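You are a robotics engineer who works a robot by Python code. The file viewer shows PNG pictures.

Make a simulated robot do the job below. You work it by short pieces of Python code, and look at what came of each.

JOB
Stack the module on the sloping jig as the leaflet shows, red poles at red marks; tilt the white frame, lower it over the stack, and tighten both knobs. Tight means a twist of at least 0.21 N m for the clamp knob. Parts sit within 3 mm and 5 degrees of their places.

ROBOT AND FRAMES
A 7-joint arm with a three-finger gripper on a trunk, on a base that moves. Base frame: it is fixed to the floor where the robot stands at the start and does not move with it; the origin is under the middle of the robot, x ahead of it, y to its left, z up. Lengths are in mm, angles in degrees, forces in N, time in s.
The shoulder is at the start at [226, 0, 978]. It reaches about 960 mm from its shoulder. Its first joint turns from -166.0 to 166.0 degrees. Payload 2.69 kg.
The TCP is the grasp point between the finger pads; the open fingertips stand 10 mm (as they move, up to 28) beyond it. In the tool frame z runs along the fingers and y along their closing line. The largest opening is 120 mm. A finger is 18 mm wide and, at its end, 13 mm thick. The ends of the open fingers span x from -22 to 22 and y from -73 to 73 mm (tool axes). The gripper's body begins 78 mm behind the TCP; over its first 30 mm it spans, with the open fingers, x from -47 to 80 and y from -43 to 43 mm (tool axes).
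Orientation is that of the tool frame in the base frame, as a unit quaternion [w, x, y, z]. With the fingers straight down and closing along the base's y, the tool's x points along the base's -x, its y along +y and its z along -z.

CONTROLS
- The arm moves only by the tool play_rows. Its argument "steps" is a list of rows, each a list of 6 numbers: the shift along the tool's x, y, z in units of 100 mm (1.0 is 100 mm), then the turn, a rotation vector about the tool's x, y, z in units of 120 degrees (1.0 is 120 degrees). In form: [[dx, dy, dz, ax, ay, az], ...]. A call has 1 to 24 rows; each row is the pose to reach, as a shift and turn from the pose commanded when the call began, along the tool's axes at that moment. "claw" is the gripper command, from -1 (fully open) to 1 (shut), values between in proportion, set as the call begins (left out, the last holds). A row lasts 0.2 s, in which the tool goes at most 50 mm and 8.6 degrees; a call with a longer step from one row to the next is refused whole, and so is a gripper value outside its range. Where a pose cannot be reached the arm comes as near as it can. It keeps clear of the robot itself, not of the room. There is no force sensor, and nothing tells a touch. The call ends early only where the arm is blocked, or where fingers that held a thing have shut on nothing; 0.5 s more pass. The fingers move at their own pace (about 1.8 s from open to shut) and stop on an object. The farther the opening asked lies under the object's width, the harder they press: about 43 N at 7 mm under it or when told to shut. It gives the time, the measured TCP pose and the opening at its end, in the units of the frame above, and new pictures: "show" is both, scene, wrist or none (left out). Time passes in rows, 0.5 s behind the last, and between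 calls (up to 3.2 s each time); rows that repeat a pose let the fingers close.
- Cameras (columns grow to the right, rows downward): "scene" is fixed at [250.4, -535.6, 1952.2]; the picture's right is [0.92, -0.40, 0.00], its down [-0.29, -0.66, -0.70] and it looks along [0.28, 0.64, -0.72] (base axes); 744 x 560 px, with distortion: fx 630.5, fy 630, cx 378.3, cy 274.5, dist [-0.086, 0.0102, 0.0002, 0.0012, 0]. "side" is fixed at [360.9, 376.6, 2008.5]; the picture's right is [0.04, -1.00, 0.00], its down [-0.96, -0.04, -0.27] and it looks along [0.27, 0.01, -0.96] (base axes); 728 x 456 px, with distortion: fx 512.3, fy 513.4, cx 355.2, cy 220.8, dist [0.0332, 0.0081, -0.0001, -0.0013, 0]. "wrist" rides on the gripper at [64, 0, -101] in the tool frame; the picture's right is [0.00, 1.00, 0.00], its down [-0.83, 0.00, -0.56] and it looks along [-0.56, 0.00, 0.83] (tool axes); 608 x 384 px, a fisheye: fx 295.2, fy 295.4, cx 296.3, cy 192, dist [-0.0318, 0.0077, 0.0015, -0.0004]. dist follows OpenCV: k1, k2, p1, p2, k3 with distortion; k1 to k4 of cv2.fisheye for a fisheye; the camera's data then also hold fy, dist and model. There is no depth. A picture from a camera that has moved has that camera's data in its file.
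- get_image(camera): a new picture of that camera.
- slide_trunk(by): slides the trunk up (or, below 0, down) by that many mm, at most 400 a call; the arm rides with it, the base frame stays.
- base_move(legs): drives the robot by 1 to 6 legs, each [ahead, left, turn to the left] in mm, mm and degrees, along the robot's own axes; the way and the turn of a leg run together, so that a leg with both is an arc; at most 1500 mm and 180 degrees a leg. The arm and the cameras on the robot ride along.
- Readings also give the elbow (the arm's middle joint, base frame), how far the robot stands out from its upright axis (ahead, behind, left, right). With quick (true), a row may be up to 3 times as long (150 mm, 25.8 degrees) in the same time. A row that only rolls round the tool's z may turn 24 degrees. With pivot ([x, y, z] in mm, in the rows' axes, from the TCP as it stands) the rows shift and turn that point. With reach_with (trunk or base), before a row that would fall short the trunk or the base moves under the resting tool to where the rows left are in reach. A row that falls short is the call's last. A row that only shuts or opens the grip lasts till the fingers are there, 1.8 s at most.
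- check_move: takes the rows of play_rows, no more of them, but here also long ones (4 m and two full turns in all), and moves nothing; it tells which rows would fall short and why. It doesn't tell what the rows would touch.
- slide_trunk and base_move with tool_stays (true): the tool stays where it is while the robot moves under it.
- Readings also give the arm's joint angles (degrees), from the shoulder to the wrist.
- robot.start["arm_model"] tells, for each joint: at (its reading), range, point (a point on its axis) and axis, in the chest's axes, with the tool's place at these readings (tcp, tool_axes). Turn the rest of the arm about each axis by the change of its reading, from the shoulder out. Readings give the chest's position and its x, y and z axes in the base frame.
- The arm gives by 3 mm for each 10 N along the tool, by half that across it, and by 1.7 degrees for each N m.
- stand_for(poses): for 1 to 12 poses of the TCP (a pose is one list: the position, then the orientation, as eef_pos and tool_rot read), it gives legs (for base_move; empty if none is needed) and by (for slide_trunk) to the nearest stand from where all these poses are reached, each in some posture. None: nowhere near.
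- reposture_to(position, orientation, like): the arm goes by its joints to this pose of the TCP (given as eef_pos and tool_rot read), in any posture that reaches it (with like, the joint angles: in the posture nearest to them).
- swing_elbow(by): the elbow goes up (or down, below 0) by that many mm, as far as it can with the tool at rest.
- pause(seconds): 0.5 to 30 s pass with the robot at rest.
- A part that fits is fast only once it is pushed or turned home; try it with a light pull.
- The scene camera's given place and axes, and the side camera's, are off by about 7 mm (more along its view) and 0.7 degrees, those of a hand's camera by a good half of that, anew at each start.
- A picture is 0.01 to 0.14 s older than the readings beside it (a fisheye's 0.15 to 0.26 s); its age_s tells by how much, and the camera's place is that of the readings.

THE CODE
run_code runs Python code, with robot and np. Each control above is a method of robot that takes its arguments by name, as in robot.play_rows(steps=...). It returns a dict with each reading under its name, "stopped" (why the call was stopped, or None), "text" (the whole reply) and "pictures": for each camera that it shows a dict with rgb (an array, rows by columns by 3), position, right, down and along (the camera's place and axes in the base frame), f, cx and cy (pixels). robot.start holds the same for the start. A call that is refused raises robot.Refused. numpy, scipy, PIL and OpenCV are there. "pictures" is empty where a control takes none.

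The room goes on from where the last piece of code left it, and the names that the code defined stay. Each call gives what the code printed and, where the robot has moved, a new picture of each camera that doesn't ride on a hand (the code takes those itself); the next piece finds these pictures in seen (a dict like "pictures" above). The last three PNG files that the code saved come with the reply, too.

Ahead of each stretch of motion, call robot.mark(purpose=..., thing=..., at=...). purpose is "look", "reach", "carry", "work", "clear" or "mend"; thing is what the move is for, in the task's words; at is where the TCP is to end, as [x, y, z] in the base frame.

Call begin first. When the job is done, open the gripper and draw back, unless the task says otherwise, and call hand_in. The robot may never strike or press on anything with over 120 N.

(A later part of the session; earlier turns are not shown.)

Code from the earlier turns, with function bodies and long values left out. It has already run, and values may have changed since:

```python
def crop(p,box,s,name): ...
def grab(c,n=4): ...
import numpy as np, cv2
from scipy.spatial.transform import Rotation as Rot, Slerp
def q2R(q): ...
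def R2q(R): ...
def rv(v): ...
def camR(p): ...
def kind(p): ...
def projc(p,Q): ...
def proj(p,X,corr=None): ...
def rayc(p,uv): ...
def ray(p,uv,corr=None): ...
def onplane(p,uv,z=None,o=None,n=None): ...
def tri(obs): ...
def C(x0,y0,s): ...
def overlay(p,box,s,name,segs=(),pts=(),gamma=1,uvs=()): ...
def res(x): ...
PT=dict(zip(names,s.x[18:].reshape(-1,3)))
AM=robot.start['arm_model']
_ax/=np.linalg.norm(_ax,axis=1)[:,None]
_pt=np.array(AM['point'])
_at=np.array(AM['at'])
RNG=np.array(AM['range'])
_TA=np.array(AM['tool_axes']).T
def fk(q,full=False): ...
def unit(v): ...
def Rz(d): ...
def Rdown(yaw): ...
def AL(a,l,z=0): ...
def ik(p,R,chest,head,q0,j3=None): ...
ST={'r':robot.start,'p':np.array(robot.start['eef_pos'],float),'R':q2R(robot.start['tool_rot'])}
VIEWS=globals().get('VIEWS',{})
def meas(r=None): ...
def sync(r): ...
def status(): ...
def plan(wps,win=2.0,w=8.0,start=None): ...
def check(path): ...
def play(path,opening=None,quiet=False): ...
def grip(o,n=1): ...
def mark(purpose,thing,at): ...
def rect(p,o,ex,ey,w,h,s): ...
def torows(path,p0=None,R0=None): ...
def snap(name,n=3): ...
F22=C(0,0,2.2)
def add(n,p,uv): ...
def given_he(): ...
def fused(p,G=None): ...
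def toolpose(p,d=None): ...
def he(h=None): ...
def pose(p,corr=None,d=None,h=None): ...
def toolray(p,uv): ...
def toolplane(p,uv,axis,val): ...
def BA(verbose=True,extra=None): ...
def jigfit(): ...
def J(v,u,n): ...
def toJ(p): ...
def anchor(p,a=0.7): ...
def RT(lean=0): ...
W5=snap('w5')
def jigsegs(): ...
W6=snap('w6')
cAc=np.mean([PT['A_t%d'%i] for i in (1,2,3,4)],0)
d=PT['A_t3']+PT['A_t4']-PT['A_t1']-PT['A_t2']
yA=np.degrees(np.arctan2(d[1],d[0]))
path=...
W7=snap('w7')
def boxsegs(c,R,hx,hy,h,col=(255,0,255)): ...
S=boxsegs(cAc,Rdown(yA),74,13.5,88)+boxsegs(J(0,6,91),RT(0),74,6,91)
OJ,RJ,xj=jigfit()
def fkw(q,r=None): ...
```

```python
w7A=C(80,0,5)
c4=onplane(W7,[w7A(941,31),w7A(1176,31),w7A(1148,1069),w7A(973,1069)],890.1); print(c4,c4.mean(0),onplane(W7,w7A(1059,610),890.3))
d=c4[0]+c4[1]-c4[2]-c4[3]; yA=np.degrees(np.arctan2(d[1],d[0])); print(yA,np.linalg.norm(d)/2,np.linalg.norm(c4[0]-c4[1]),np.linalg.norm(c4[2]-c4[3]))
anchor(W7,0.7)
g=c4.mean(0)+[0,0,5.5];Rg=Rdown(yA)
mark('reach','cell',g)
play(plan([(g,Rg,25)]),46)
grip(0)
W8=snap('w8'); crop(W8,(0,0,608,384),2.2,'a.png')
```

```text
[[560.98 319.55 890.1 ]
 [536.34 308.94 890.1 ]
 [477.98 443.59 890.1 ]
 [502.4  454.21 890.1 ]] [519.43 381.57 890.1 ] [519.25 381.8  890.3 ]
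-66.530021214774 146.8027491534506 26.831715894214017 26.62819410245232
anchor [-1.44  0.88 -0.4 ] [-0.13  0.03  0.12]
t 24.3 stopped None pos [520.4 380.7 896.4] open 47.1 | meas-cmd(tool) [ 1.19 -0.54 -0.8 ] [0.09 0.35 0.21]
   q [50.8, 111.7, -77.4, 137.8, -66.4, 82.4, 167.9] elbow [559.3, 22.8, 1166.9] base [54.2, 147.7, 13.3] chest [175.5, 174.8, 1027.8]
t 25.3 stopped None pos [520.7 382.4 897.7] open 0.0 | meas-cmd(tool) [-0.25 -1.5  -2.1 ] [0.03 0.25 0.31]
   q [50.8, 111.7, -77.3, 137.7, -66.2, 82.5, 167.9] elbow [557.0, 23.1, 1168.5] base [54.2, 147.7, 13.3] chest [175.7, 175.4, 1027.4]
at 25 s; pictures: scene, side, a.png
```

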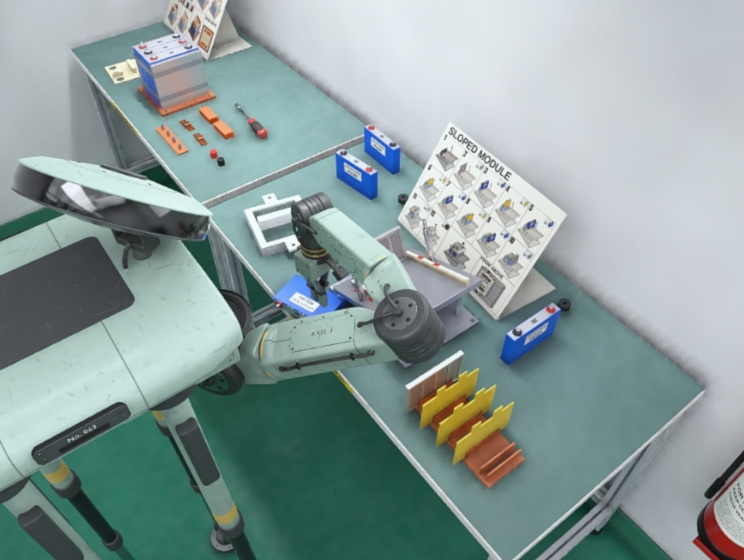

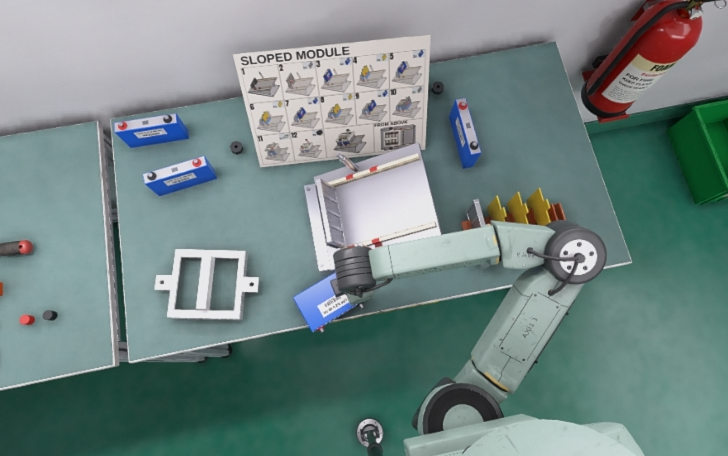

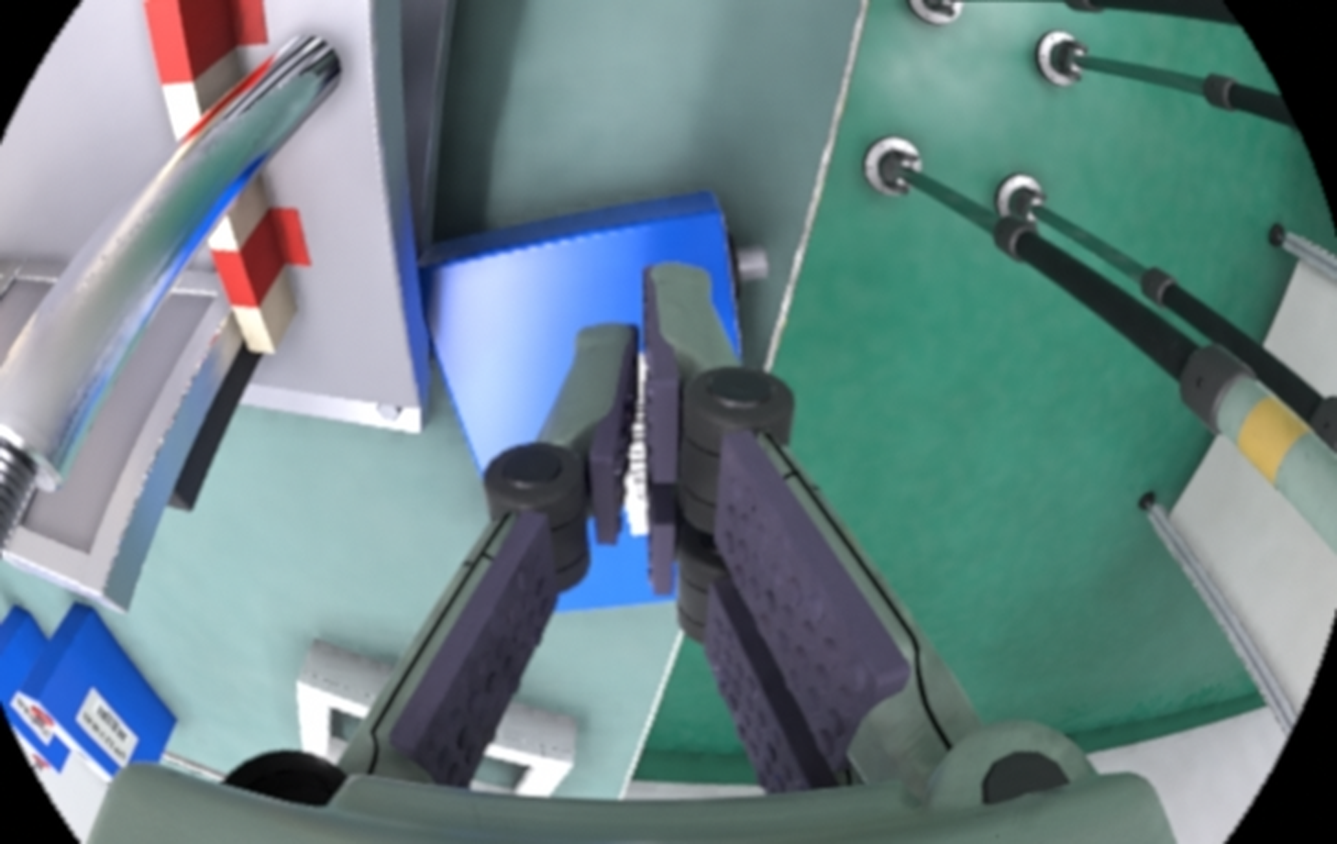

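```python
SC4,SD4=grab('scene'),grab('side')
crop(SD4,(280,245,390,345),10,'a.png');crop(SC4,(255,240,375,340),10,'b.png');crop(W8,(170,70,390,300),5,'c.png')
ZT=802.7
q4=onplane(W8,[F22(420,267),F22(720,210),F22(560,611),F22(672,601),F22(482,475)],ZT+27); print(q4,q4@Rz(13))
print('edge',onplane(W8,[F22(866,5),F22(815,200),F22(770,360),F22(680,640)],ZT)@Rz(13))
print('jig base',PT['base_nl']@Rz(13),PT['base_nr']@Rz(13),PT['deck_nl']@Rz(13))
```

```text
[[580.91 399.04 829.7 ]
 [510.34 353.66 829.7 ]
 [499.14 517.56 829.7 ]
 [461.23 494.07 829.7 ]
 [544.35 462.65 829.7 ]] [[655.79 258.14 829.7 ]
 [576.82 229.79 829.7 ]
 [602.77 392.02 829.7 ]
 [560.55 377.65 829.7 ]
 [634.47 328.34 829.7 ]]
edge [[543.76 161.97 802.7 ]
 [544.53 226.44 802.7 ]
 [544.46 283.57 802.7 ]
 [544.18 436.04 802.7 ]]
jig base [660.72 329.49 807.92] [659.75  30.1  809.88] [654.37 302.41 830.26]
at 25 s; pictures: a.png, b.png, c.png
```

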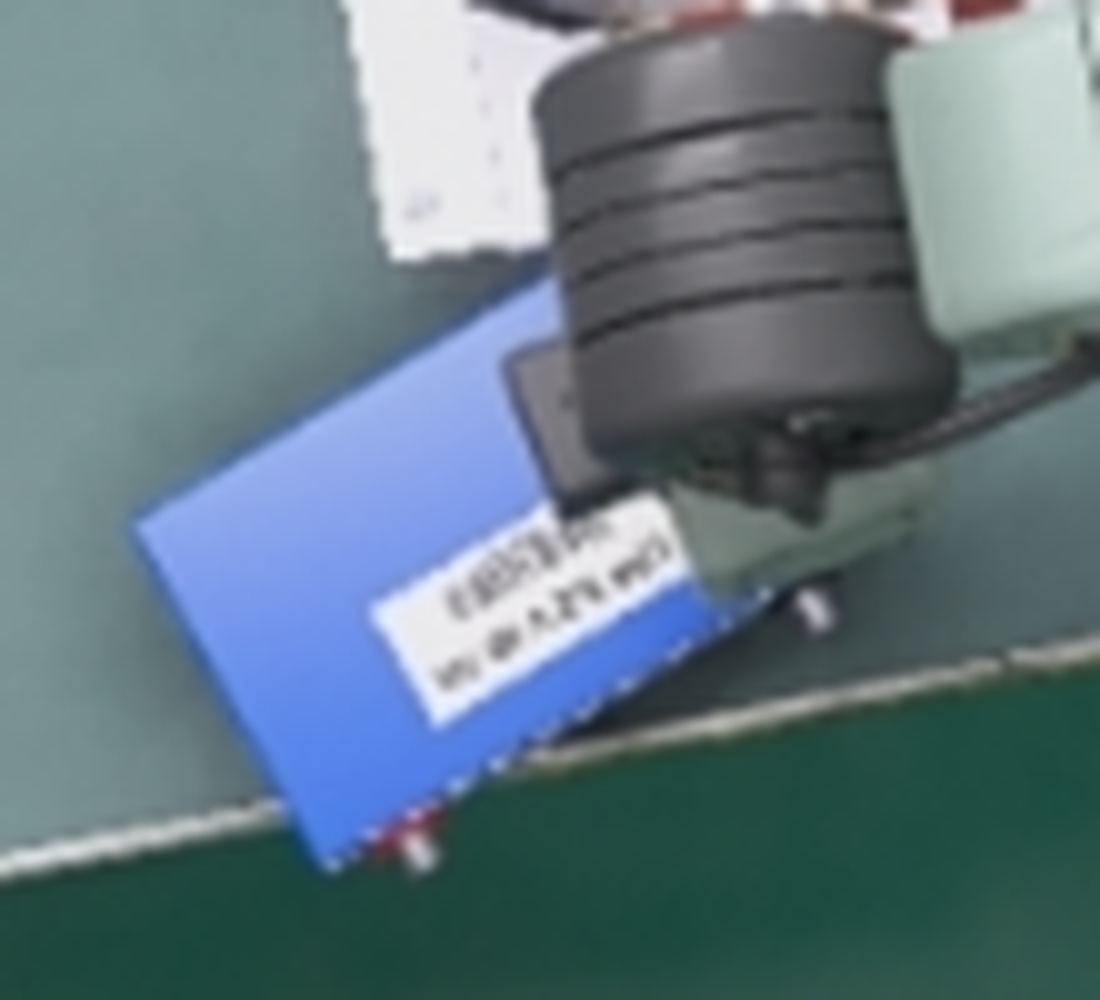

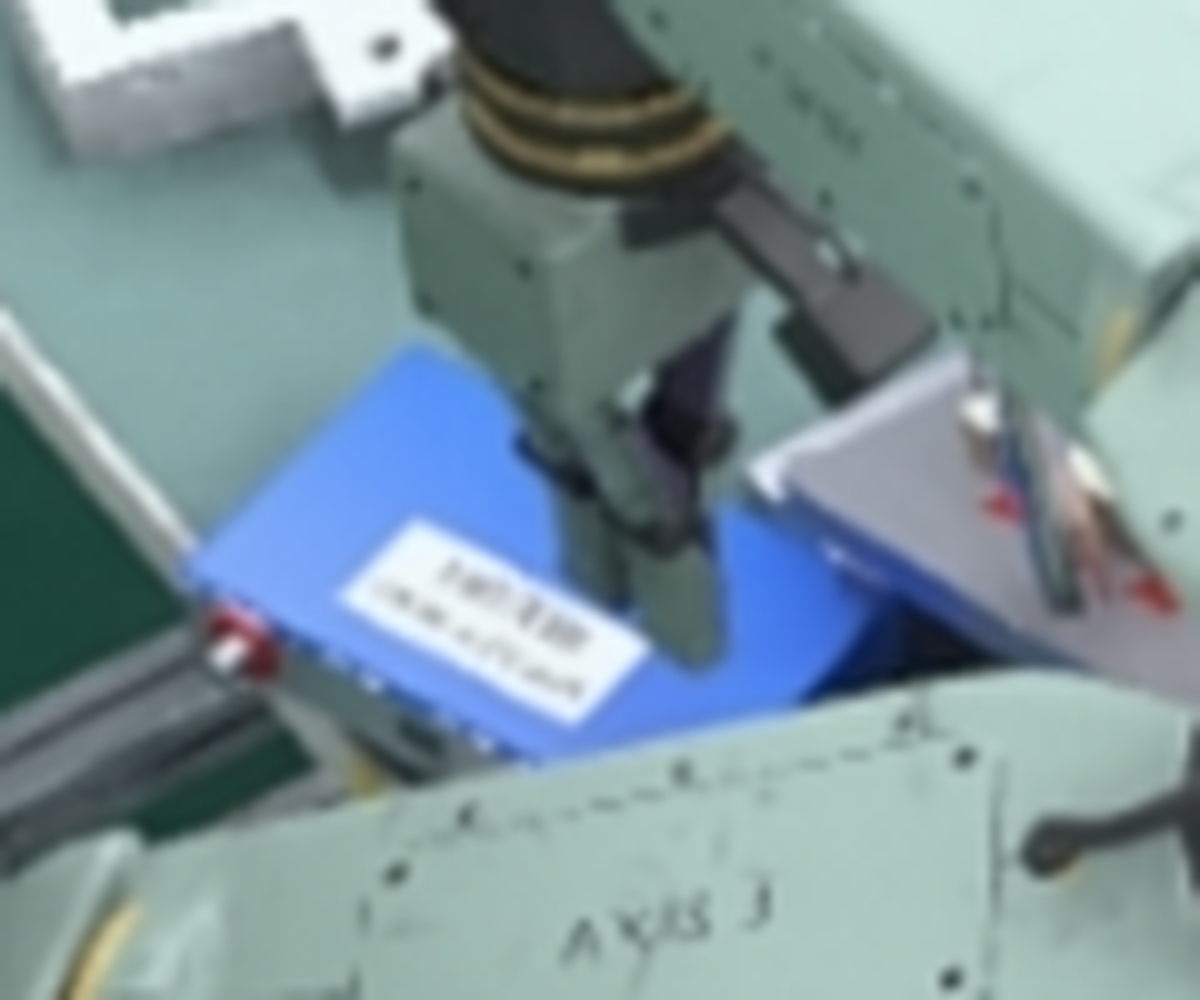

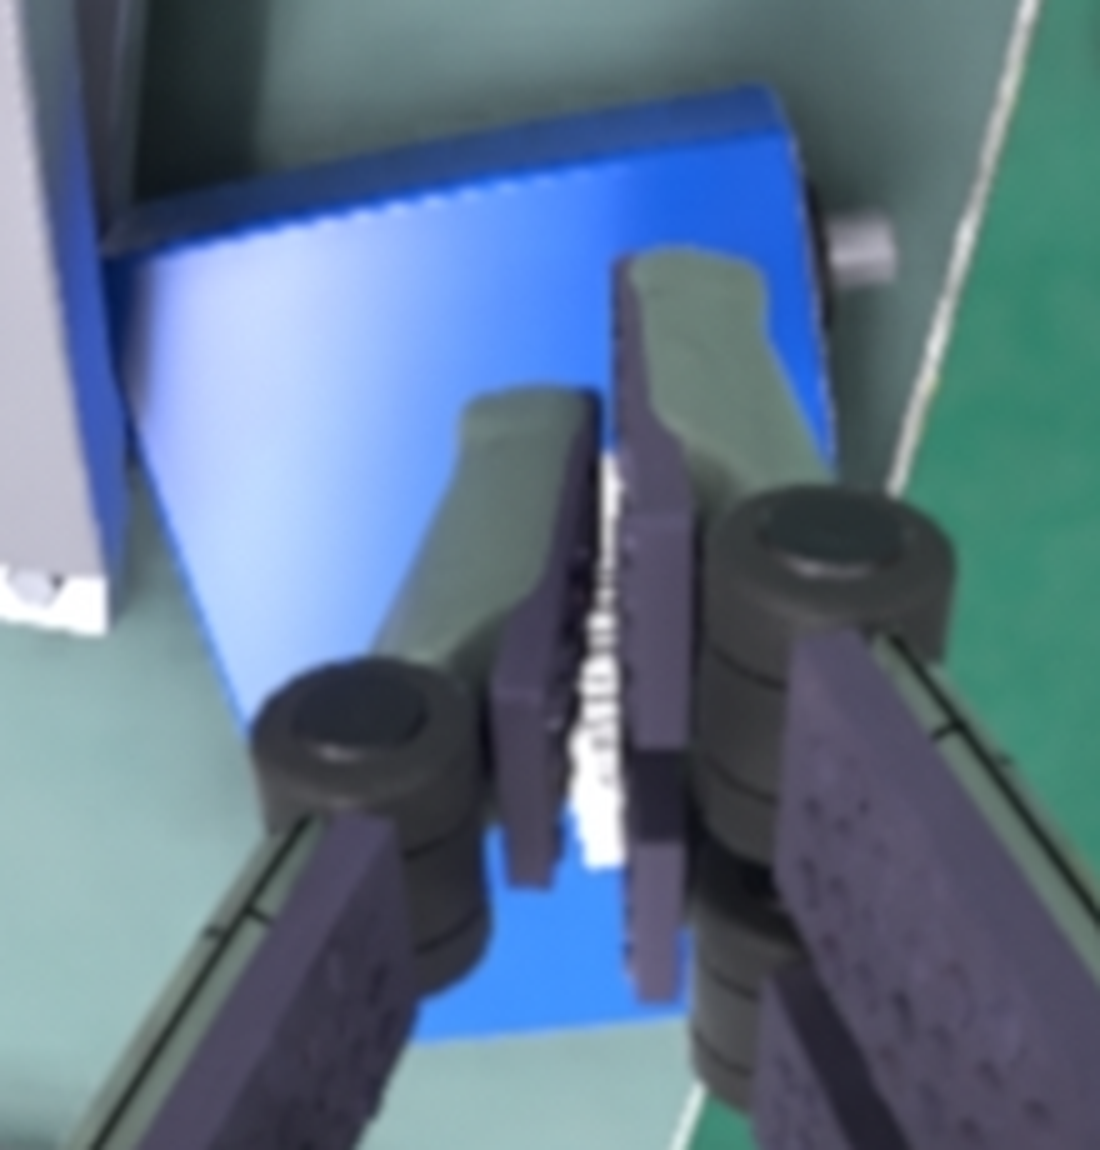

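```python
s4=C(280,245,10);c4_=C(255,240,10);w8=C(170,70,5)
br=tri([(SD4,s4(133,523)),(SC4,c4_(415,342))]); tr=tri([(SD4,s4(325,875)),(SC4,c4_(185,572))]); print(br,tr)
zt=ZT+27
br=(onplane(SD4,s4(133,523),zt)+onplane(SC4,c4_(415,342),zt))/2; tr=(onplane(SD4,s4(325,875),zt)+onplane(SC4,c4_(185,572),zt))/2
tb=onplane(W8,w8(785,130),zt); bb=onplane(W8,w8(80,272),zt); print(br,tr,tb,bb,np.linalg.norm(br-tr),np.linalg.norm(tb-tr),np.linalg.norm(bb-tb))
cc=(br+tr+tb+bb)/4-[0,0,13.5]; eL=unit(br+tr-tb-bb); eT=np.array([0,0,1.]); eH=np.cross(eT,eL); print(cc,cc@Rz(13),np.degrees(np.arctan2(eL[1],eL[0])),eH)
RC0=np.stack([eL,eH,eT],1)
S=boxsegs(cc+[0,0,13.5],RC0@np.diag([1,-1,-1]),73.5,44,27)
overlay(W8,(170,70,390,300),5,'c.png',S);overlay(SD4,(280,245,390,345),10,'a.png',S)
lib6=r'''
BOX={}
def setbox(n,c,R,h): BOX[n]=(np.array(c,float),R,np.array(h,float))
def boxd(X,skip=()):
    best=np.full(len(X),1e9);who=np.array(['']*len(X),dtype=object)
    for n,(c,R,h) in BOX.items():
        if n in skip: continue
        q=np.abs((X-c)@R)-h; d=np.linalg.norm(np.maximum(q,0),axis=1)+np.minimum(q.max(1),0)
        m=d<best;best[m]=d[m];who[m]=n
    return best,who
def gridbox(lo,hi,s=12):
    g=[np.linspace(a,b,max(2,int((b-a)/s)+1)) for a,b in zip(lo,hi)]; X=np.array(np.meshgrid(*g)).reshape(3,-1).T
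    return X[((X==lo)|(X==hi)).any(1)]
HAND=np.vstack([gridbox([-47,-43,-140],[47,43,-78]),gridbox([47,-18,-160],[92,18,-85])])
def handclear(p,R,skip=(),extra=None):
    X=HAND if extra is None else np.vstack([HAND,extra])
    d,w=boxd(p+X@R.T,skip); i=d.argmin(); return round(float(d[i])),w[i]
def armclear(q,chest,head):
    p,R,pts=fk(q,True);H=Rz(head);pts=pts@H.T+chest;p=H@p+chest;R=H@R
    t=np.linspace(0,1,14)[:,None]
    X=np.vstack([pts[1]+(pts[3]-pts[1])*t,pts[3]+(pts[5]-pts[3])*t,pts[5]+R[:,2]*95*t,pts[3],pts[5]]);r=np.r_[[52]*14,[42]*14,[40]*14,68,55]
    d,w=boxd(X);d=d-r;i=d.argmin();return round(float(d[i])),w[i]
def margin(q): return float(np.min(np.minimum(q-RNG[:,0],RNG[:,1]-q)))
def ikfast(p,R,chest,head,q0,it=12):
    H=Rz(head); pl=H.T@(np.array(p)-chest); Rl=H.T@R; q=np.array(q0,float); mid=RNG.mean(1);h=(RNG[:,1]-RNG[:,0])/2
    for k in range(it):
        Rr=np.eye(3);t=np.zeros(3);A=[];Pp=[]; Ris=Rot.from_rotvec(_ax*np.radians(q-_at)[:,None]).as_matrix()
        for i in range(7):
            Pp.append(Rr@_pt[i]+t);A.append(Rr@_ax[i]);t=t+Rr@(_pt[i]-Ris[i]@_pt[i]);Rr=Rr@Ris[i]
        pp=Rr@np.array(AM['tcp'])+t;A=np.array(A);Pp=np.array(Pp)
        e=np.r_[(pl-pp)/300,cv2.Rodrigues(Rl@(Rr@_TA).T)[0].ravel()]
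        Jm=np.vstack([np.cross(A,pp-Pp).T/300,A.T]);Ji=Jm.T@np.linalg.inv(Jm@Jm.T+1e-3*np.eye(6))
        dq=np.degrees(Ji@e)+((np.eye(7)-Ji@Jm)@(-8*((q-mid)/h)**5*100/h) if k<it-3 else 0)
        q=np.clip(q+dq*min(1,25/np.abs(dq).max()),RNG[:,0],RNG[:,1])
    return q,np.linalg.norm(e)*300
'''
exec(lib6)
R13=Rz(13)
setbox('table',AL(853,800,ZT-15),R13,[309,1200,15])
setbox('jigbase',AL(771,180,ZT+3),R13,[111,150,4]);setbox('deck',J(0,95,-7),RJ,[117,135,7]);setbox('stop',J(0,-7,29),RJ,[72,7,29]);setbox('stack',J(0,6,45.5),RJ,[74,6,45.5])
for s_,n in ((-1,'n'),(1,'f')): setbox('post'+n,J(102*s_,72,57),RJ,[7,7,57]);setbox('rail'+n,J(80.5*s_,113,8.5),RJ,[5.5,113,8.5])
setbox('E1',[661,96,850],R13,[74,6,47]);setbox('Y1',[672.5,47,859],R13,[74,2,56]);setbox('Y2',[684,-2,859],R13,[74,2,56]);setbox('Y3',[695,-50.7,859],R13,[74,2,56]);setbox('rack',[684,-4,814],R13,[47,125,12])
setbox('D',[918,124,852],R13,[74,14,50]);setbox('B',[783,811,852],Rz(111),[74,14,50]);setbox('C',[899,895,852],Rz(103),[74,14,50]);setbox('F',[529,725,828],Rz(0),[80,118,25])
o=PT['leaf_tl'];ex=unit(PT['leaf_tr']-o);ey=unit(PT['leaf_bl']-o);ez=unit(np.cross(ex,ey));ey=np.cross(ez,ex);setbox('leaf',o+210*ex+150*ey,np.stack([ex,ey,ez],1),[211,151,2])
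setbox('KL',[876.5,694.5,811],R13,[16,16,9]);setbox('KR',[1062,185,811],R13,[16,16,9])
def G1(al,cam): # tool axes in the cell frame; cam=+1: camera toward red
    z=-np.array([np.sin(np.radians(al)),0,np.cos(np.radians(al))]);x=cam*np.array([np.cos(np.radians(al)),0,-np.sin(np.radians(al))]);return np.stack([x,np.cross(z,x),z],1)
def G2(be,cam):
    z=-np.array([np.sin(np.radians(be)),np.cos(np.radians(be)),0]);x=cam*np.array([np.cos(np.radians(be)),-np.sin(np.radians(be)),0]);return np.stack([x,np.cross(z,x),z],1)
def RCstand(up,yawH):
    L=np.array([0,0,up*1.]);H=Rz(yawH)[:,0];return np.stack([L,H,np.cross(L,H)],1)
chest=np.array([175.7,175.1,1028]);head=13.4;qn=np.array(ST['r']['joint angles'])
def follow(q,a,b):
    S_=Slerp([0,1],Rot.from_matrix([a[1],b[1]]));n=int(np.degrees(Rot.from_matrix(a[1].T@b[1]).magnitude())/25)+2;m=1e9;j6=1e9;E=0
    for t in np.linspace(0,1,n+1)[1:]:
        q,e=ikfast(a[0]+(b[0]-a[0])*t,S_(t).as_matrix(),chest,head,q,8);m=min(m,np.minimum(q-RNG[:,0],RNG[:,1]-q)[[0,2,4,5,6]].min());j6=min(j6,q[5]);E=max(E,e)
    return q,m,j6,E
for al in (-30,-15,0,15,30,40):
  for cam in (-1,1):
    R=RC0@G1(al,cam);p=cc-20*R[:,2]; q,e=ikfast(p,R,chest,head,[45,105,-75,130,-70,90,150 if cam<0 else -20],30); print(al,cam,q.round(),round(e,1),handclear(p,R),armclear(q,chest,head))
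```

```text
[504.12 524.42 827.14] [428.13 475.49 826.5 ]
[503.68 523.08 829.7 ] [427.79 473.97 829.7 ] [510.34 354.03 829.7 ] [583.53 402.11 829.7 ] 90.38960454333376 145.60392904863951 87.57382306802391
[506.34 438.29 816.2 ] [591.96 313.16 816.2 ] 123.98442464963614 [-0.83 -0.56  0.  ]
-30 -1 [ 58.  87. -87. 136. -73.  68. 145.] 0.0 (-5, 'deck') (-4, 'postn')
-30 1 [ 57.  83. -85. 136. -75.  73. -33.] 0.0 (-3, 'postn') (-4, 'postn')
-15 -1 [ 48.  95. -85. 137. -78.  75. 158.] 0.0 (9, 'postn') (19, 'postn')
-15 1 [ 47.  91. -84. 137. -79.  79. -21.] 0.0 (9, 'postn') (19, 'postn')
0 -1 [ 36. 101. -87. 136. -80.  84. 168.] 0.0 (19, 'postn') (57, 'postn')
0 1 [ 36.  98. -85. 136. -81.  87. -11.] 0.0 (41, 'postn') (57, 'postn')
15 -1 [ 24. 110. -93. 132. -78.  89. 172.] 20.1 (41, 'postn') (90, 'postn')
15 1 [ 24. 104. -90. 132. -80.  96.  -3.] 0.0 (59, 'stack') (76, 'postn')
30 -1 [   9.  120. -104.  127.  -73.   92.  172.] 42.6 (69, 'postn') (104, 'F')
30 1 [ 11. 109. -98. 127. -78. 102.   3.] 0.0 (48, 'F') (83, 'postn')
40 -1 [  -3.  124. -115.  124.  -69.   93.  172.] 49.6 (56, 'F') (80, 'F')
40 1 [   3.  111. -105.  124.  -76.  106.    5.] 0.0 (33, 'F') (80, 'F')
at 25 s; pictures: c.png, a.png
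```

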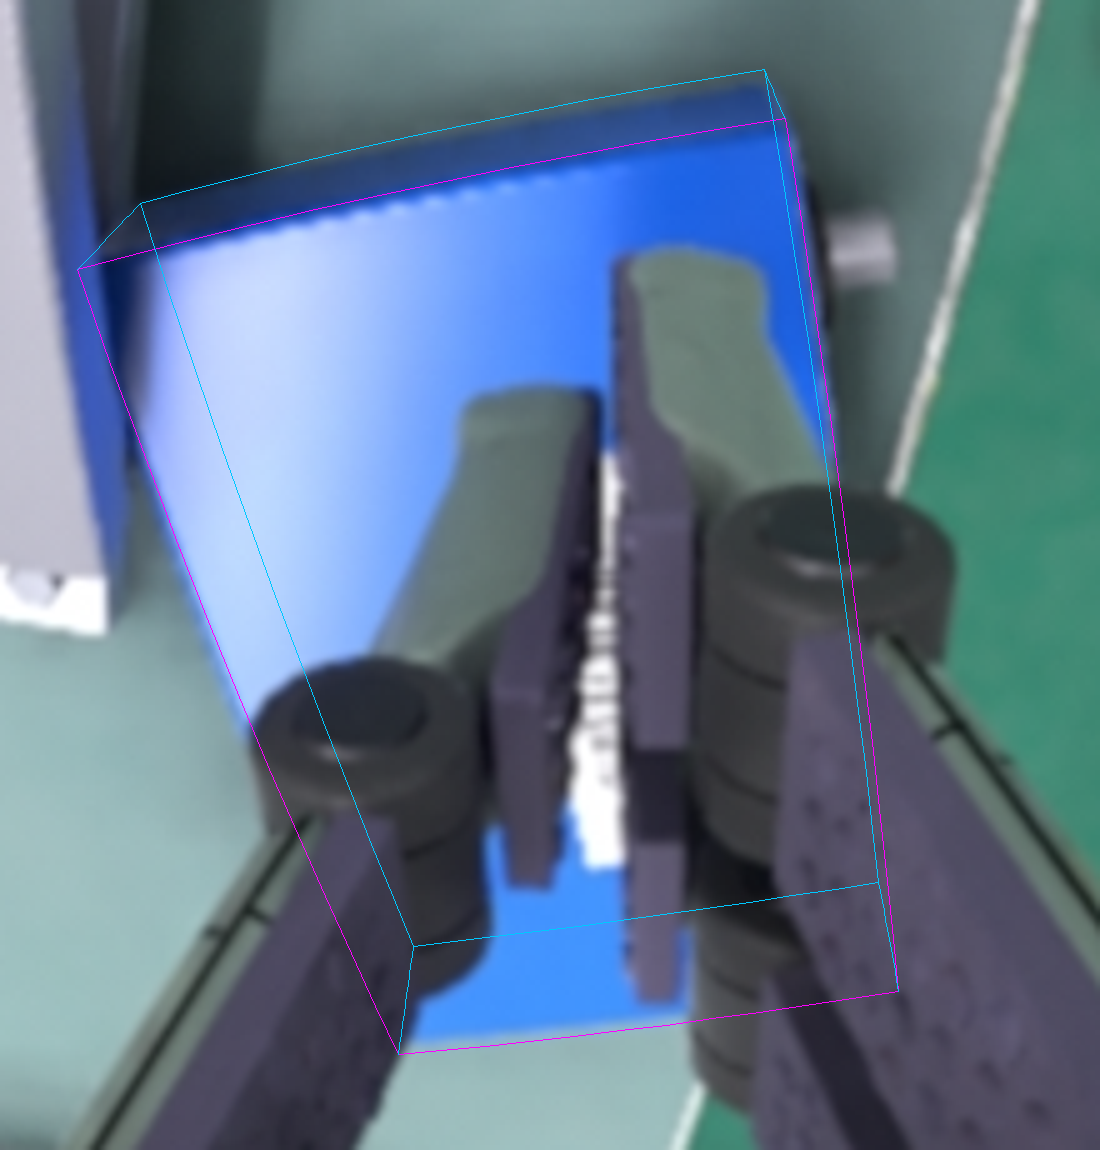

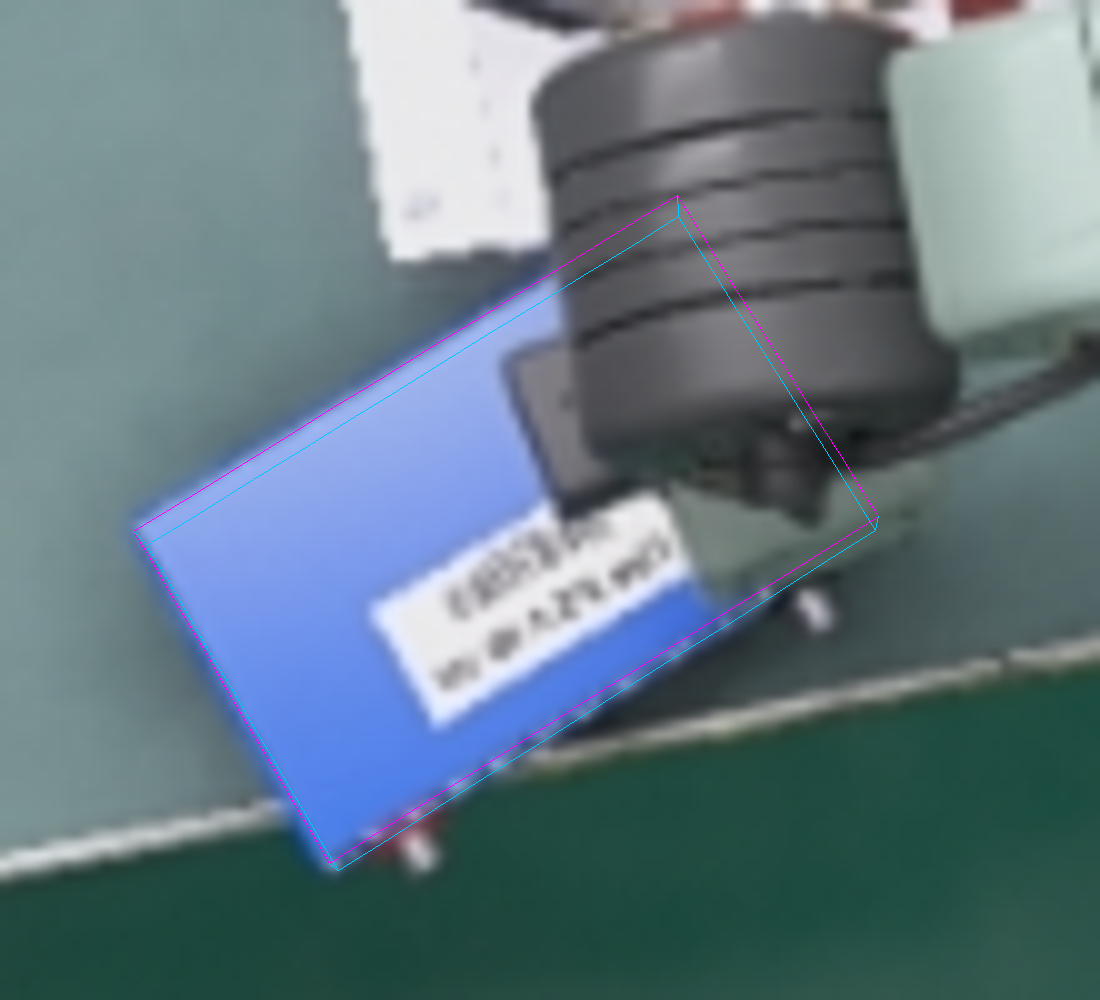

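```python
import time
ZT=800.3; zt=ZT+26.8
setbox('table',AL(853,800,ZT-15),R13,[309,1200,15])
br=(onplane(SD4,s4(133,523),zt)+onplane(SC4,c4_(415,342),zt))/2; tr=(onplane(SD4,s4(325,875),zt)+onplane(SC4,c4_(185,572),zt))/2
tb=onplane(W8,w8(785,130),zt); bb=onplane(W8,w8(80,272),zt); print(np.linalg.norm(br-tr),np.linalg.norm(tb-tr),np.linalg.norm(bb-tb),np.linalg.norm(bb-br))
cc=(br+tr+tb+bb)/4-[0,0,13.4]; eL=unit(br+tr-tb-bb); eH=np.cross(eT,eL); RC0=np.stack([eL,eH,eT],1); print(cc,np.degrees(np.arctan2(eL[1],eL[0])))
def ang(A,B): return np.degrees(Rot.from_matrix(A.T@B).magnitude())
RCj=np.stack([-RT(14)[:,0],-RT(14)[:,2],np.cross(RT(14)[:,0],RT(14)[:,2])],1)
t0=time.time();out=[]
for al,cam,up in [(0,-1,-1),(-10,-1,-1),(0,-1,1),(-10,1,-1),(25,1,1),(10,1,1)]:
    R1=RC0@G1(al,cam);p1=cc-20*R1[:,2]; q1,e=ikfast(p1+[0,0,150],R1,chest,head,[45,105,-75,130,-70,90,150 if cam<0 else -20],30)
    for spot in [(800,430),(880,-250)]:
      cs=AL(*spot,ZT+74)
      for yh in range(0,360,20):
        RS=RCstand(up,yh);R2=RS@G1(al,cam);p2=cs-20*R2[:,2]; h2=handclear(p2,R2)
        if h2[0]<15: continue
        q2,m2,j2,E=follow(q1,(p1+[0,0,150],R1),(p2,R2)); a2=armclear(q2,chest,head)
        if E>3 or m2<3 or j2<20 or a2[0]<12: continue
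        for be in (0,15,30,45):
          for cam2 in (-1,1):
            R3=RS@G2(be*up,cam2);p3=cs+RS[:,1]*22-27*R3[:,2]; h3=handclear(p3,R3)
            if h3[0]<15: continue
            q3,m3,j3,E=follow(q2,(p2,R2),(p3,R3)); a3=armclear(q3,chest,head)
            if E>3 or m3<3 or j3<20 or a3[0]<12: continue
            R4=RCj@G2(be*up,cam2)
            out.append((round(ang(ST['R'],R1)+ang(R1,R2)+ang(R2,R3)+ang(R3,R4)+ang(R4,Rdown(13))),al,cam,up,spot,yh,be,cam2,q2.round().tolist(),h2,a2,q3.round().tolist(),h3,a3))
    print(time.time()-t0,len(out))
for be in (0,15,30,45):
    for o_ in sorted([o_ for o_ in out if o_[6]==be])[:9]: print(o_)
    print()
```

```text
90.59342346584258 145.78163754241135 88.94651455453861 145.14080642919987
[506.54 439.4  813.7 ] 123.7862276139813
0.21547651290893555 0
0.529463529586792 0
0.5789473056793213 0
0.6214721202850342 0
0.9928257465362549 2
1.202643871307373 4



(687, 25, 1, 1, (880, -250), 120, 45, 1, [91.0, 61.0, -64.0, 87.0, -85.0, 57.0, -38.0], (38, 'Y3'), (42, 'Y3'), [67.0, 85.0, -81.0, 94.0, -140.0, 104.0, 91.0], (19, 'D'), (53, 'D'))
(689, 25, 1, 1, (880, -250), 140, 45, 1, [81.0, 69.0, -61.0, 64.0, -65.0, 74.0, -65.0], (69, 'rack'), (61, 'Y3'), [78.0, 88.0, -84.0, 105.0, -134.0, 87.0, 78.0], (25, 'Y2'), (57, 'Y2'))
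(690, 10, 1, 1, (880, -250), 120, 45, 1, [91.0, 50.0, -59.0, 87.0, -78.0, 51.0, -52.0], (29, 'rack'), (37, 'Y3'), [65.0, 78.0, -74.0, 94.0, -149.0, 108.0, 84.0], (19, 'D'), (33, 'Y2'))
(692, 10, 1, 1, (880, -250), 140, 45, 1, [81.0, 61.0, -55.0, 61.0, -57.0, 73.0, -75.0], (42, 'rack'), (53, 'table'), [78.0, 85.0, -81.0, 105.0, -137.0, 90.0, 76.0], (25, 'Y2'), (57, 'Y2'))
at 25 s; pictures: none, as the robot has not moved
```

```python
t0=time.time();out=[]
for al,cam,up in [(45,1,1),(38,1,1),(30,1,1)]:
    R1=RC0@G1(al,cam);p1=cc-20*R1[:,2]; q1,e=ikfast(p1+[0,0,100],R1,chest,head,[45,105,-75,130,-70,90,150 if cam<0 else -20],30); print(al,q1.round(),handclear(p1,R1))
    for spot in [(720,400),(780,410),(840,420),(820,480),(850,-220),(800,-280),(880,-250)]:
      cs=AL(*spot,ZT+74)
      for yh in range(0,360,15):
        RS=RCstand(up,yh);R2=RS@G1(al,cam);p2=cs-20*R2[:,2]; h2=handclear(p2,R2)
        if h2[0]<15: continue
        q2,m2,j2,E=follow(q1,(p1+[0,0,100],R1),(p2,R2)); a2=armclear(q2,chest,head)
        if E>3 or m2<1 or j2<15 or a2[0]<12: continue
        for be in (0,15,30,45):
          for cam2 in (-1,1):
            R3=RS@G2(be*up,cam2);p3=cs+RS[:,1]*22-27*R3[:,2]; h3=handclear(p3,R3)
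            if h3[0]<15: continue
            q3,m3,j3,E=follow(q2,(p2,R2),(p3,R3)); a3=armclear(q3,chest,head)
            if E>3 or m3<1 or j3<15 or a3[0]<12: continue
            R4=RCj@G2(be*up if be<30 else 0,cam2)
            out.append((round(ang(ST['R'],R1)+ang(R1,R2)+ang(R2,R3)+ang(R3,R4)+ang(R4,Rdown(13))),al,spot,yh,be,cam2,q2.round().astype(int).tolist(),h2,a2,q3.round().astype(int).tolist(),h3,a3))
for be in (0,15,30,45):
  for side in (1,-1):
    for o_ in sorted([o_ for o_ in out if o_[4]==be and o_[2][1]*side>0])[:14]: print(o_)
    print()
```

```text
45 [  3. 120. -97. 121. -66. 115.   1.] (23, 'table')
38 [  9. 117. -90. 122. -67. 114.   0.] (34, 'F')
30 [ 15. 115. -85. 124. -67. 110.  -2.] (46, 'F')






(530, 45, (820, 480), 240, 45, -1, [6, 86, -76, 51, -56, 98, -86], (66, 'leaf'), (20, 'railn'), [33, 92, -86, 121, -119, 60, -130], (17, 'stack'), (31, 'postn'))
(535, 45, (720, 400), 135, 45, -1, [37, 92, -85, 140, -129, 78, 76], (31, 'stack'), (59, 'stack'), [-11, 113, -108, 95, -85, 113, -24], (35, 'F'), (100, 'F'))
(535, 45, (820, 480), 135, 45, -1, [23, 91, -87, 117, -128, 72, 68], (57, 'F'), (24, 'postn'), [-25, 106, -113, 60, -95, 112, -46], (35, 'F'), (90, 'postn'))
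(535, 45, (840, 420), 135, 45, -1, [33, 89, -85, 120, -127, 70, 60], (17, 'stack'), (22, 'postn'), [-15, 108, -111, 71, -96, 110, -44], (35, 'F'), (80, 'postn'))
(539, 38, (720, 400), 135, 45, -1, [38, 88, -89, 144, -141, 79, 78], (31, 'stack'), (43, 'Y1'), [-11, 113, -108, 95, -85, 113, -24], (35, 'F'), (100, 'F'))
(541, 45, (820, 480), 150, 45, -1, [29, 86, -83, 116, -121, 64, 45], (50, 'stack'), (15, 'postn'), [-17, 108, -109, 77, -100, 107, -49], (35, 'F'), (87, 'postn'))
(549, 45, (820, 480), 165, 45, -1, [31, 82, -81, 111, -108, 59, 20], (38, 'stack'), (19, 'postn'), [-9, 109, -105, 91, -107, 102, -55], (35, 'F'), (88, 'postn'))
(673, 45, (820, 480), 240, 45, 1, [6, 86, -76, 51, -56, 98, -86], (66, 'leaf'), (20, 'railn'), [33, 97, -89, 121, -118, 55, 53], (36, 'stack'), (39, 'postn'))
(684, 45, (820, 480), 150, 45, 1, [29, 86, -83, 116, -121, 64, 45], (50, 'stack'), (15, 'postn'), [-16, 102, -100, 77, -110, 114, 129], (62, 'F'), (48, 'postn'))
(692, 45, (820, 480), 165, 45, 1, [31, 82, -81, 111, -108, 59, 20], (38, 'stack'), (19, 'postn'), [-8, 100, -95, 91, -118, 111, 121], (62, 'F'), (35, 'postn'))

(535, 45, (880, -250), 135, 45, -1, [81, 79, -69, 69, -75, 74, -49], (67, 'Y3'), (82, 'Y3'), [76, 102, -95, 103, -125, 80, -89], (22, 'D'), (64, 'Y2'))
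(539, 38, (880, -250), 135, 45, -1, [83, 75, -67, 70, -73, 72, -52], (67, 'Y3'), (73, 'Y3'), [76, 102, -95, 103, -125, 80, -89], (22, 'D'), (64, 'Y2'))
(544, 30, (880, -250), 135, 45, -1, [84, 70, -64, 70, -70, 69, -56], (67, 'Y3'), (66, 'Y3'), [76, 102, -95, 103, -125, 81, -89], (22, 'D'), (64, 'Y2'))
(665, 45, (880, -250), 75, 45, 1, [87, 83, -81, 102, -126, 68, 47], (26, 'Y3'), (43, 'Y3'), [38, 96, -99, 43, -119, 111, 115], (21, 'D'), (45, 'leaf'))
(667, 45, (880, -250), 90, 45, 1, [89, 79, -77, 99, -115, 62, 23], (28, 'Y3'), (40, 'Y3'), [50, 96, -94, 66, -123, 109, 113], (20, 'D'), (52, 'D'))
(670, 45, (880, -250), 105, 45, 1, [89, 77, -73, 92, -101, 62, -2], (23, 'Y3'), (50, 'Y3'), [59, 95, -91, 82, -128, 105, 106], (24, 'D'), (51, 'D'))
(673, 38, (880, -250), 120, 45, 1, [89, 72, -69, 85, -87, 62, -30], (39, 'Y3'), (60, 'Y3'), [67, 91, -87, 94, -133, 100, 95], (19, 'D'), (53, 'D'))
(673, 45, (880, -250), 120, 45, 1, [86, 77, -70, 82, -87, 66, -27], (40, 'Y3'), (69, 'Y3'), [67, 93, -89, 94, -131, 98, 96], (19, 'D'), (53, 'D'))
(674, 30, (880, -250), 120, 45, 1, [91, 66, -67, 86, -85, 58, -34], (38, 'Y3'), (51, 'Y3'), [67, 88, -84, 94, -136, 102, 93], (19, 'D'), (53, 'D'))
(678, 38, (850, -220), 135, 45, 1, [89, 72, -68, 82, -75, 70, -46], (26, 'Y3'), (58, 'Y3'), [78, 90, -86, 111, -133, 94, 88], (18, 'Y1'), (46, 'Y1'))
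(678, 38, (880, -250), 135, 45, 1, [83, 75, -67, 70, -73, 72, -52], (67, 'Y3'), (73, 'Y3'), [76, 91, -86, 103, -133, 89, 84], (22, 'D'), (64, 'Y2'))
(678, 45, (850, -220), 135, 45, 1, [88, 77, -70, 81, -77, 73, -42], (27, 'Y3'), (64, 'Y3'), [78, 92, -87, 111, -132, 93, 89], (18, 'Y1'), (46, 'Y1'))
(678, 45, (880, -250), 135, 45, 1, [81, 79, -69, 69, -75, 74, -49], (67, 'Y3'), (82, 'Y3'), [76, 92, -87, 103, -132, 88, 85], (22, 'D'), (64, 'Y2'))
(679, 30, (850, -220), 135, 45, 1, [91, 67, -66, 83, -72, 68, -51], (26, 'Y3'), (55, 'Y3'), [78, 88, -84, 111, -135, 95, 87], (18, 'Y1'), (46, 'Y1'))
at 25 s; pictures: none, as the robot has not moved
```

```python
lib7=r'''
def ztip(o): return 28-73+np.sqrt(73**2-(o/2-12)**2)
def fingers(o):
    zt=ztip(o);h=o/2
    return np.vstack([gridbox([-9,-h-13,zt-48],[9,-h,zt],8),gridbox([-22,h,zt-48],[22,h+13,zt],8),gridbox([-11,-h-19,zt-64],[11,-h-5,zt-48],8),gridbox([-24,h+5,zt-64],[24,h+19,zt-48],8)])
def sim(path,o,q=None,held=None,skip=(),show=True):
    r=ST['r'];chest=np.array(r['chest position']);A=np.array(r['chest axes']);head=np.degrees(np.arctan2(A[0,1],A[0,0]))
    q=np.array(r['joint angles']) if q is None else q; F=fingers(o)
    for i,(p,R) in enumerate(path):
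        q,e=ikfast(p,R,chest,head,q,6); hc=''
        if held is not None:
            d,w=boxd(p+held@R.T,skip); hc=(round(float(d.min())),w[d.argmin()])
        if show: print(i,p.round().astype(int),q.round().astype(int),round(e),'hand',handclear(p,R,skip,F),'arm',armclear(q,chest,head),hc)
    return q
'''
exec(lib7)
al=35;g1=np.array([-2,0,15.6-13.4])-20.1*G1(al,1)[:,2]   # TCP in the cell frame
be=45;g2=np.array([-13,13,0])-28*G2(be,-1)[:,2]
R1=RC0@G1(al,1);p1=cc+RC0@g1
for spot in [(860,-260),(880,-270),(900,-280),(920,-270),(880,-290)]:
    cs=AL(*spot,ZT+73)
    for yh in (125,135,145,155):
        RS=RCstand(1,yh);R2=RS@G1(al,1);p2=cs+RS@g1;R3=RS@G2(be,-1);p3=cs+RS@g2
        q2,e2=ikfast(p2-70*R2[:,2],R2,chest,head,[83,75,-67,70,-73,72,-52],20);q3,e3=ikfast(p3,R3,chest,head,[76,102,-95,103,-125,80,-89],20)
        print(spot,yh,q2.round(),round(e2),handclear(p2,R2),q3.round(),round(e3),handclear(p3,R3),armclear(q3,chest,head))
pre1=p1-65*R1[:,2]
path=plan([([505,410,945],Rdown(-50),35),([480,455,950],Rdown(35),45),(pre1,R1,40)],w=8.5)
sim(path+plan([(p1,R1,25)],start=path[-1]),112); r=check(path+plan([(p1,R1,25)],start=path[-1]))
```

```text
(860, -260) 125 [ 98.  74. -67.  85. -74.  68. -41.] 0 (51, 'Y3') [  73.  100.  -96.  100. -126.   87.  -82.] 0 (23, 'D') (54, 'D')
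(860, -260) 135 [ 92.  76. -65.  72. -66.  77. -56.] 0 (67, 'Y3') [  79.   99.  -94.  104. -128.   81.  -91.] 0 (2, 'Y1') (42, 'Y2')
(860, -260) 145 [ 84.  80. -65.  55. -60.  86. -70.] 0 (76, 'rack') [  85.   97.  -92.  108. -128.   74. -101.] 0 (1, 'Y2') (32, 'Y2')
(860, -260) 155 [ 71.  87. -66.  28. -57. 100. -87.] 0 (86, 'rack') [  89.   95.  -91.  109. -126.   66. -112.] 0 (-1, 'Y2') (30, 'Y2')
(880, -270) 125 [ 94.  75. -66.  80. -74.  68. -43.] 0 (67, 'Y3') [  71.  100.  -97.   94. -126.   85.  -84.] 0 (17, 'D') (53, 'D')
(880, -270) 135 [ 88.  78. -65.  66. -66.  77. -58.] 0 (82, 'rack') [  77.   98.  -94.   99. -128.   79.  -93.] 0 (18, 'Y1') (55, 'Y2')
(880, -270) 145 [ 79.  82. -65.  46. -60.  88. -73.] 0 (89, 'table') [  82.   97.  -93.  103. -128.   72. -102.] 0 (9, 'Y2') (44, 'Y2')
(880, -270) 155 [ 59.  92. -65.   3. -60. 106. -97.] 17 (89, 'table') [  87.   95.  -91.  104. -126.   64. -114.] 0 (-2, 'Y2') (35, 'Y3')
(900, -280) 125 [ 90.  76. -66.  74. -73.  68. -45.] 0 (84, 'Y3') [  68.   99.  -97.   89. -126.   84.  -87.] 0 (3, 'D') (57, 'D')
(900, -280) 135 [ 83.  79. -64.  59. -66.  78. -61.] 0 (89, 'table') [  74.   98.  -95.   94. -127.   78.  -95.] 0 (34, 'D') (65, 'D')
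(900, -280) 145 [ 72.  85. -64.  34. -60.  90. -78.] 0 (89, 'table') [  79.   96.  -93.   98. -127.   71. -104.] 0 (17, 'Y2') (59, 'Y3')
(900, -280) 155 [ 68.  86. -61.  27. -60.  99. -86.] 35 (89, 'table') [  84.   95.  -92.   99. -125.   63. -116.] 0 (5, 'Y2') (46, 'Y3')
(920, -270) 125 [ 88.  76. -66.  74. -74.  67. -44.] 0 (82, 'Y3') [  65.   99.  -97.   85. -125.   84.  -87.] 0 (0, 'D') (51, 'D')
(920, -270) 135 [ 81.  79. -64.  57. -66.  77. -60.] 0 (89, 'table') [  70.   98.  -95.   91. -127.   78.  -95.] 0 (12, 'D') (57, 'D')
(920, -270) 145 [ 69.  85. -63.  32. -61.  89. -78.] 0 (89, 'table') [  76.   97.  -93.   95. -127.   71. -104.] 0 (34, 'Y1') (67, 'D')
(920, -270) 155 [ 67.  86. -61.  27. -60.  98. -85.] 38 (89, 'table') [  80.   95.  -92.   97. -125.   64. -115.] 0 (11, 'Y2') (61, 'Y3')
(880, -290) 125 [ 93.  76. -65.  75. -72.  69. -46.] 0 (81, 'rack') [  72.   99.  -96.   92. -126.   84.  -87.] 0 (24, 'D') (65, 'D')
(880, -290) 135 [ 86.  79. -64.  59. -65.  79. -62.] 0 (87, 'rack') [  78.   98.  -94.   97. -128.   78.  -95.] 0 (23, 'Y1') (57, 'Y2')
(880, -290) 145 [ 75.  85. -64.  36. -60.  91. -78.] 0 (89, 'table') [  83.   96.  -93.  100. -127.   70. -105.] 0 (1, 'Y2') (44, 'Y3')
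(880, -290) 155 [ 70.  86. -62.  27. -60. 100. -87.] 32 (89, 'table') [  87.   95.  -92.  102. -124.   63. -117.] 0 (-1, 'Y2') (34, 'Y3')
0 [517 385 902] [ 50 110 -76 137 -66  84 167] 0 hand (19, 'postn') arm (55, 'postn') 
1 [512 396 921] [ 47 110 -73 136 -64  87 162] 0 hand (24, 'postn') arm (73, 'postn') 
2 [506 408 939] [ 44 109 -70 134 -63  90 156] 0 hand (45, 'postn') arm (92, 'postn') 
3 [502 415 946] [ 42 108 -69 133 -62  92 149] 0 hand (48, 'postn') arm (100, 'postn') 
4 [500 419 946] [ 41 107 -69 133 -63  93 142] 0 hand (49, 'postn') arm (103, 'postn') 
5 [497 424 947] [ 39 106 -68 133 -64  94 135] 0 hand (50, 'postn') arm (106, 'postn') 
6 [495 428 947] [ 38 105 -68 132 -64  95 128] 0 hand (51, 'postn') arm (109, 'postn') 
7 [492 433 948] [ 37 104 -68 132 -64  96 120] 0 hand (57, 'postn') arm (113, 'postn') 
8 [490 437 948] [ 35 104 -68 132 -65  97 113] 0 hand (64, 'postn') arm (116, 'postn') 
9 [487 442 949] [ 34 103 -68 132 -65  97 105] 0 hand (67, 'postn') arm (119, 'postn') 
10 [485 446 949] [ 33 103 -67 131 -65  98  97] 0 hand (58, 'postn') arm (123, 'postn') 
11 [482 451 950] [ 32 103 -67 131 -65  98  90] 0 hand (52, 'postn') arm (126, 'postn') 
12 [481 455 948] [ 30 103 -68 130 -65  99  82] 0 hand (50, 'postn') arm (129, 'postn') 
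13 [480 457 944] [ 28 103 -70 129 -65 100  75] 0 hand (52, 'postn') arm (126, 'railn') 
14 [480 459 938] [ 26 104 -72 127 -64 101  67] 0 hand (57, 'postn') arm (124, 'railn') 
15 [480 461 932] [ 23 105 -75 125 -64 103  60] 0 hand (60, 'postn') arm (123, 'railn') 
16 [480 464 926] [ 21 106 -77 124 -64 104  53] 0 hand (60, 'stack') arm (124, 'railn') 
17 [480 466 921] [ 18 107 -80 123 -64 106  46] 0 hand (63, 'stack') arm (122, 'postn') 
18 [480 468 915] [ 16 108 -82 122 -65 107  39] 0 hand (65, 'stack') arm (120, 'postn') 
19 [480 470 909] [ 13 109 -85 121 -65 108  32] 0 hand (63, 'stack') arm (117, 'postn') 
20 [480 472 903] [ 10 109 -87 121 -66 109  25] 0 hand (62, 'stop') arm (116, 'postn') 
21 [480 474 897] [  8 110 -90 120 -67 110  18] 0 hand (63, 'stop') arm (116, 'postn') 
22 [480 476 891] [  5 111 -92 121 -69 110  11] 0 hand (63, 'F') arm (116, 'postn') 
23 [480 478 887] [  4 112 -94 121 -70 110   6] 0 hand (58, 'F') arm (118, 'postn') 
24 [481 478 886] [  3 112 -95 121 -70 110   4] 0 hand (57, 'F') arm (120, 'postn') 
25 [482 476 881] [  3 113 -95 121 -70 109   4] 0 hand (53, 'F') arm (117, 'F') 
26 [487 468 868] [  4 112 -97 123 -72 108   4] 0 hand (44, 'F') arm (109, 'F') 
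27 [494 457 850] [  6 111 -99 124 -74 106   4] 0 hand (26, 'table') arm (98, 'postn') 
28 [499 450 837] [   7  110 -101  125  -76  105    4] 0 hand (13, 'table') arm (88, 'postn') 
29 [501 447 832] [   7  110 -101  126  -77  105    4] 0 hand (9, 'table') arm (85, 'postn') 
30 rows: every row is in reach
at 25 s; pictures: scene, side
```

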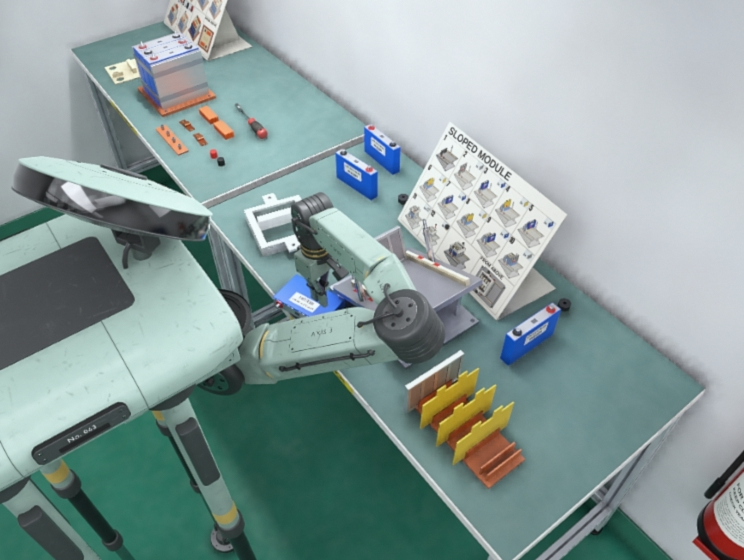

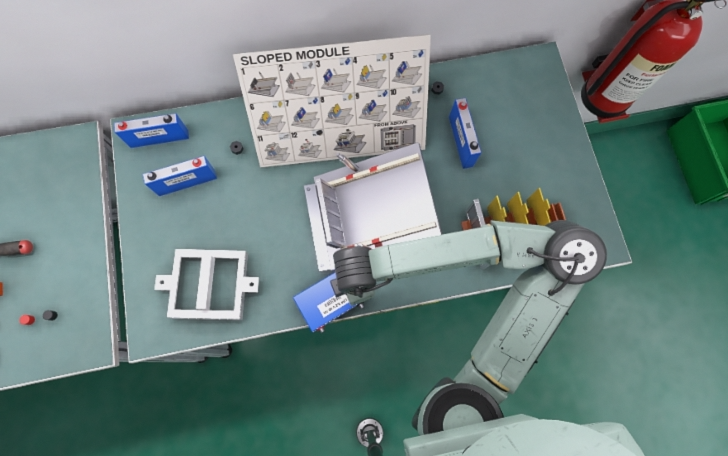

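```python
path=plan([([505,410,945],Rdown(-50),30),([480,455,950],Rdown(35),45),(pre1,R1,40)],w=8.55,win=1.0); print(len(path))
mark('mend','tipped cell',p1)
play(path,116)
W9=snap('w9'); S=boxsegs(cc+[0,0,13.4],RC0@np.diag([1,-1,-1]),73,45,26.8)
tips=[p1+R1@[x,y,ztip(112)] for x,y in [(-9,-56),(9,-56),(-9,-69),(9,-69),(-22,56),(22,56),(-22,69),(22,69)]]
overlay(W9,(0,0,608,384),2.2,'a.png',S+jigsegs(),tips); overlay(grab('side'),(280,245,390,345),10,'b.png',S,tips)
```

```text
24
t 30.5 stopped None pos [479.6 475.8 886.2] open 115.5 | meas-cmd(tool) [-1.63 -2.15  0.42] [ 0.08 -0.15 -0.05]
   q [3.0, 111.4, -94.3, 120.9, -70.4, 110.8, 4.7] elbow [596.7, 293.8, 1157.6] base [54.2, 147.7, 13.3] chest [173.7, 175.4, 1028.5]
at 30 s; pictures: scene, side, a.png, b.png
```

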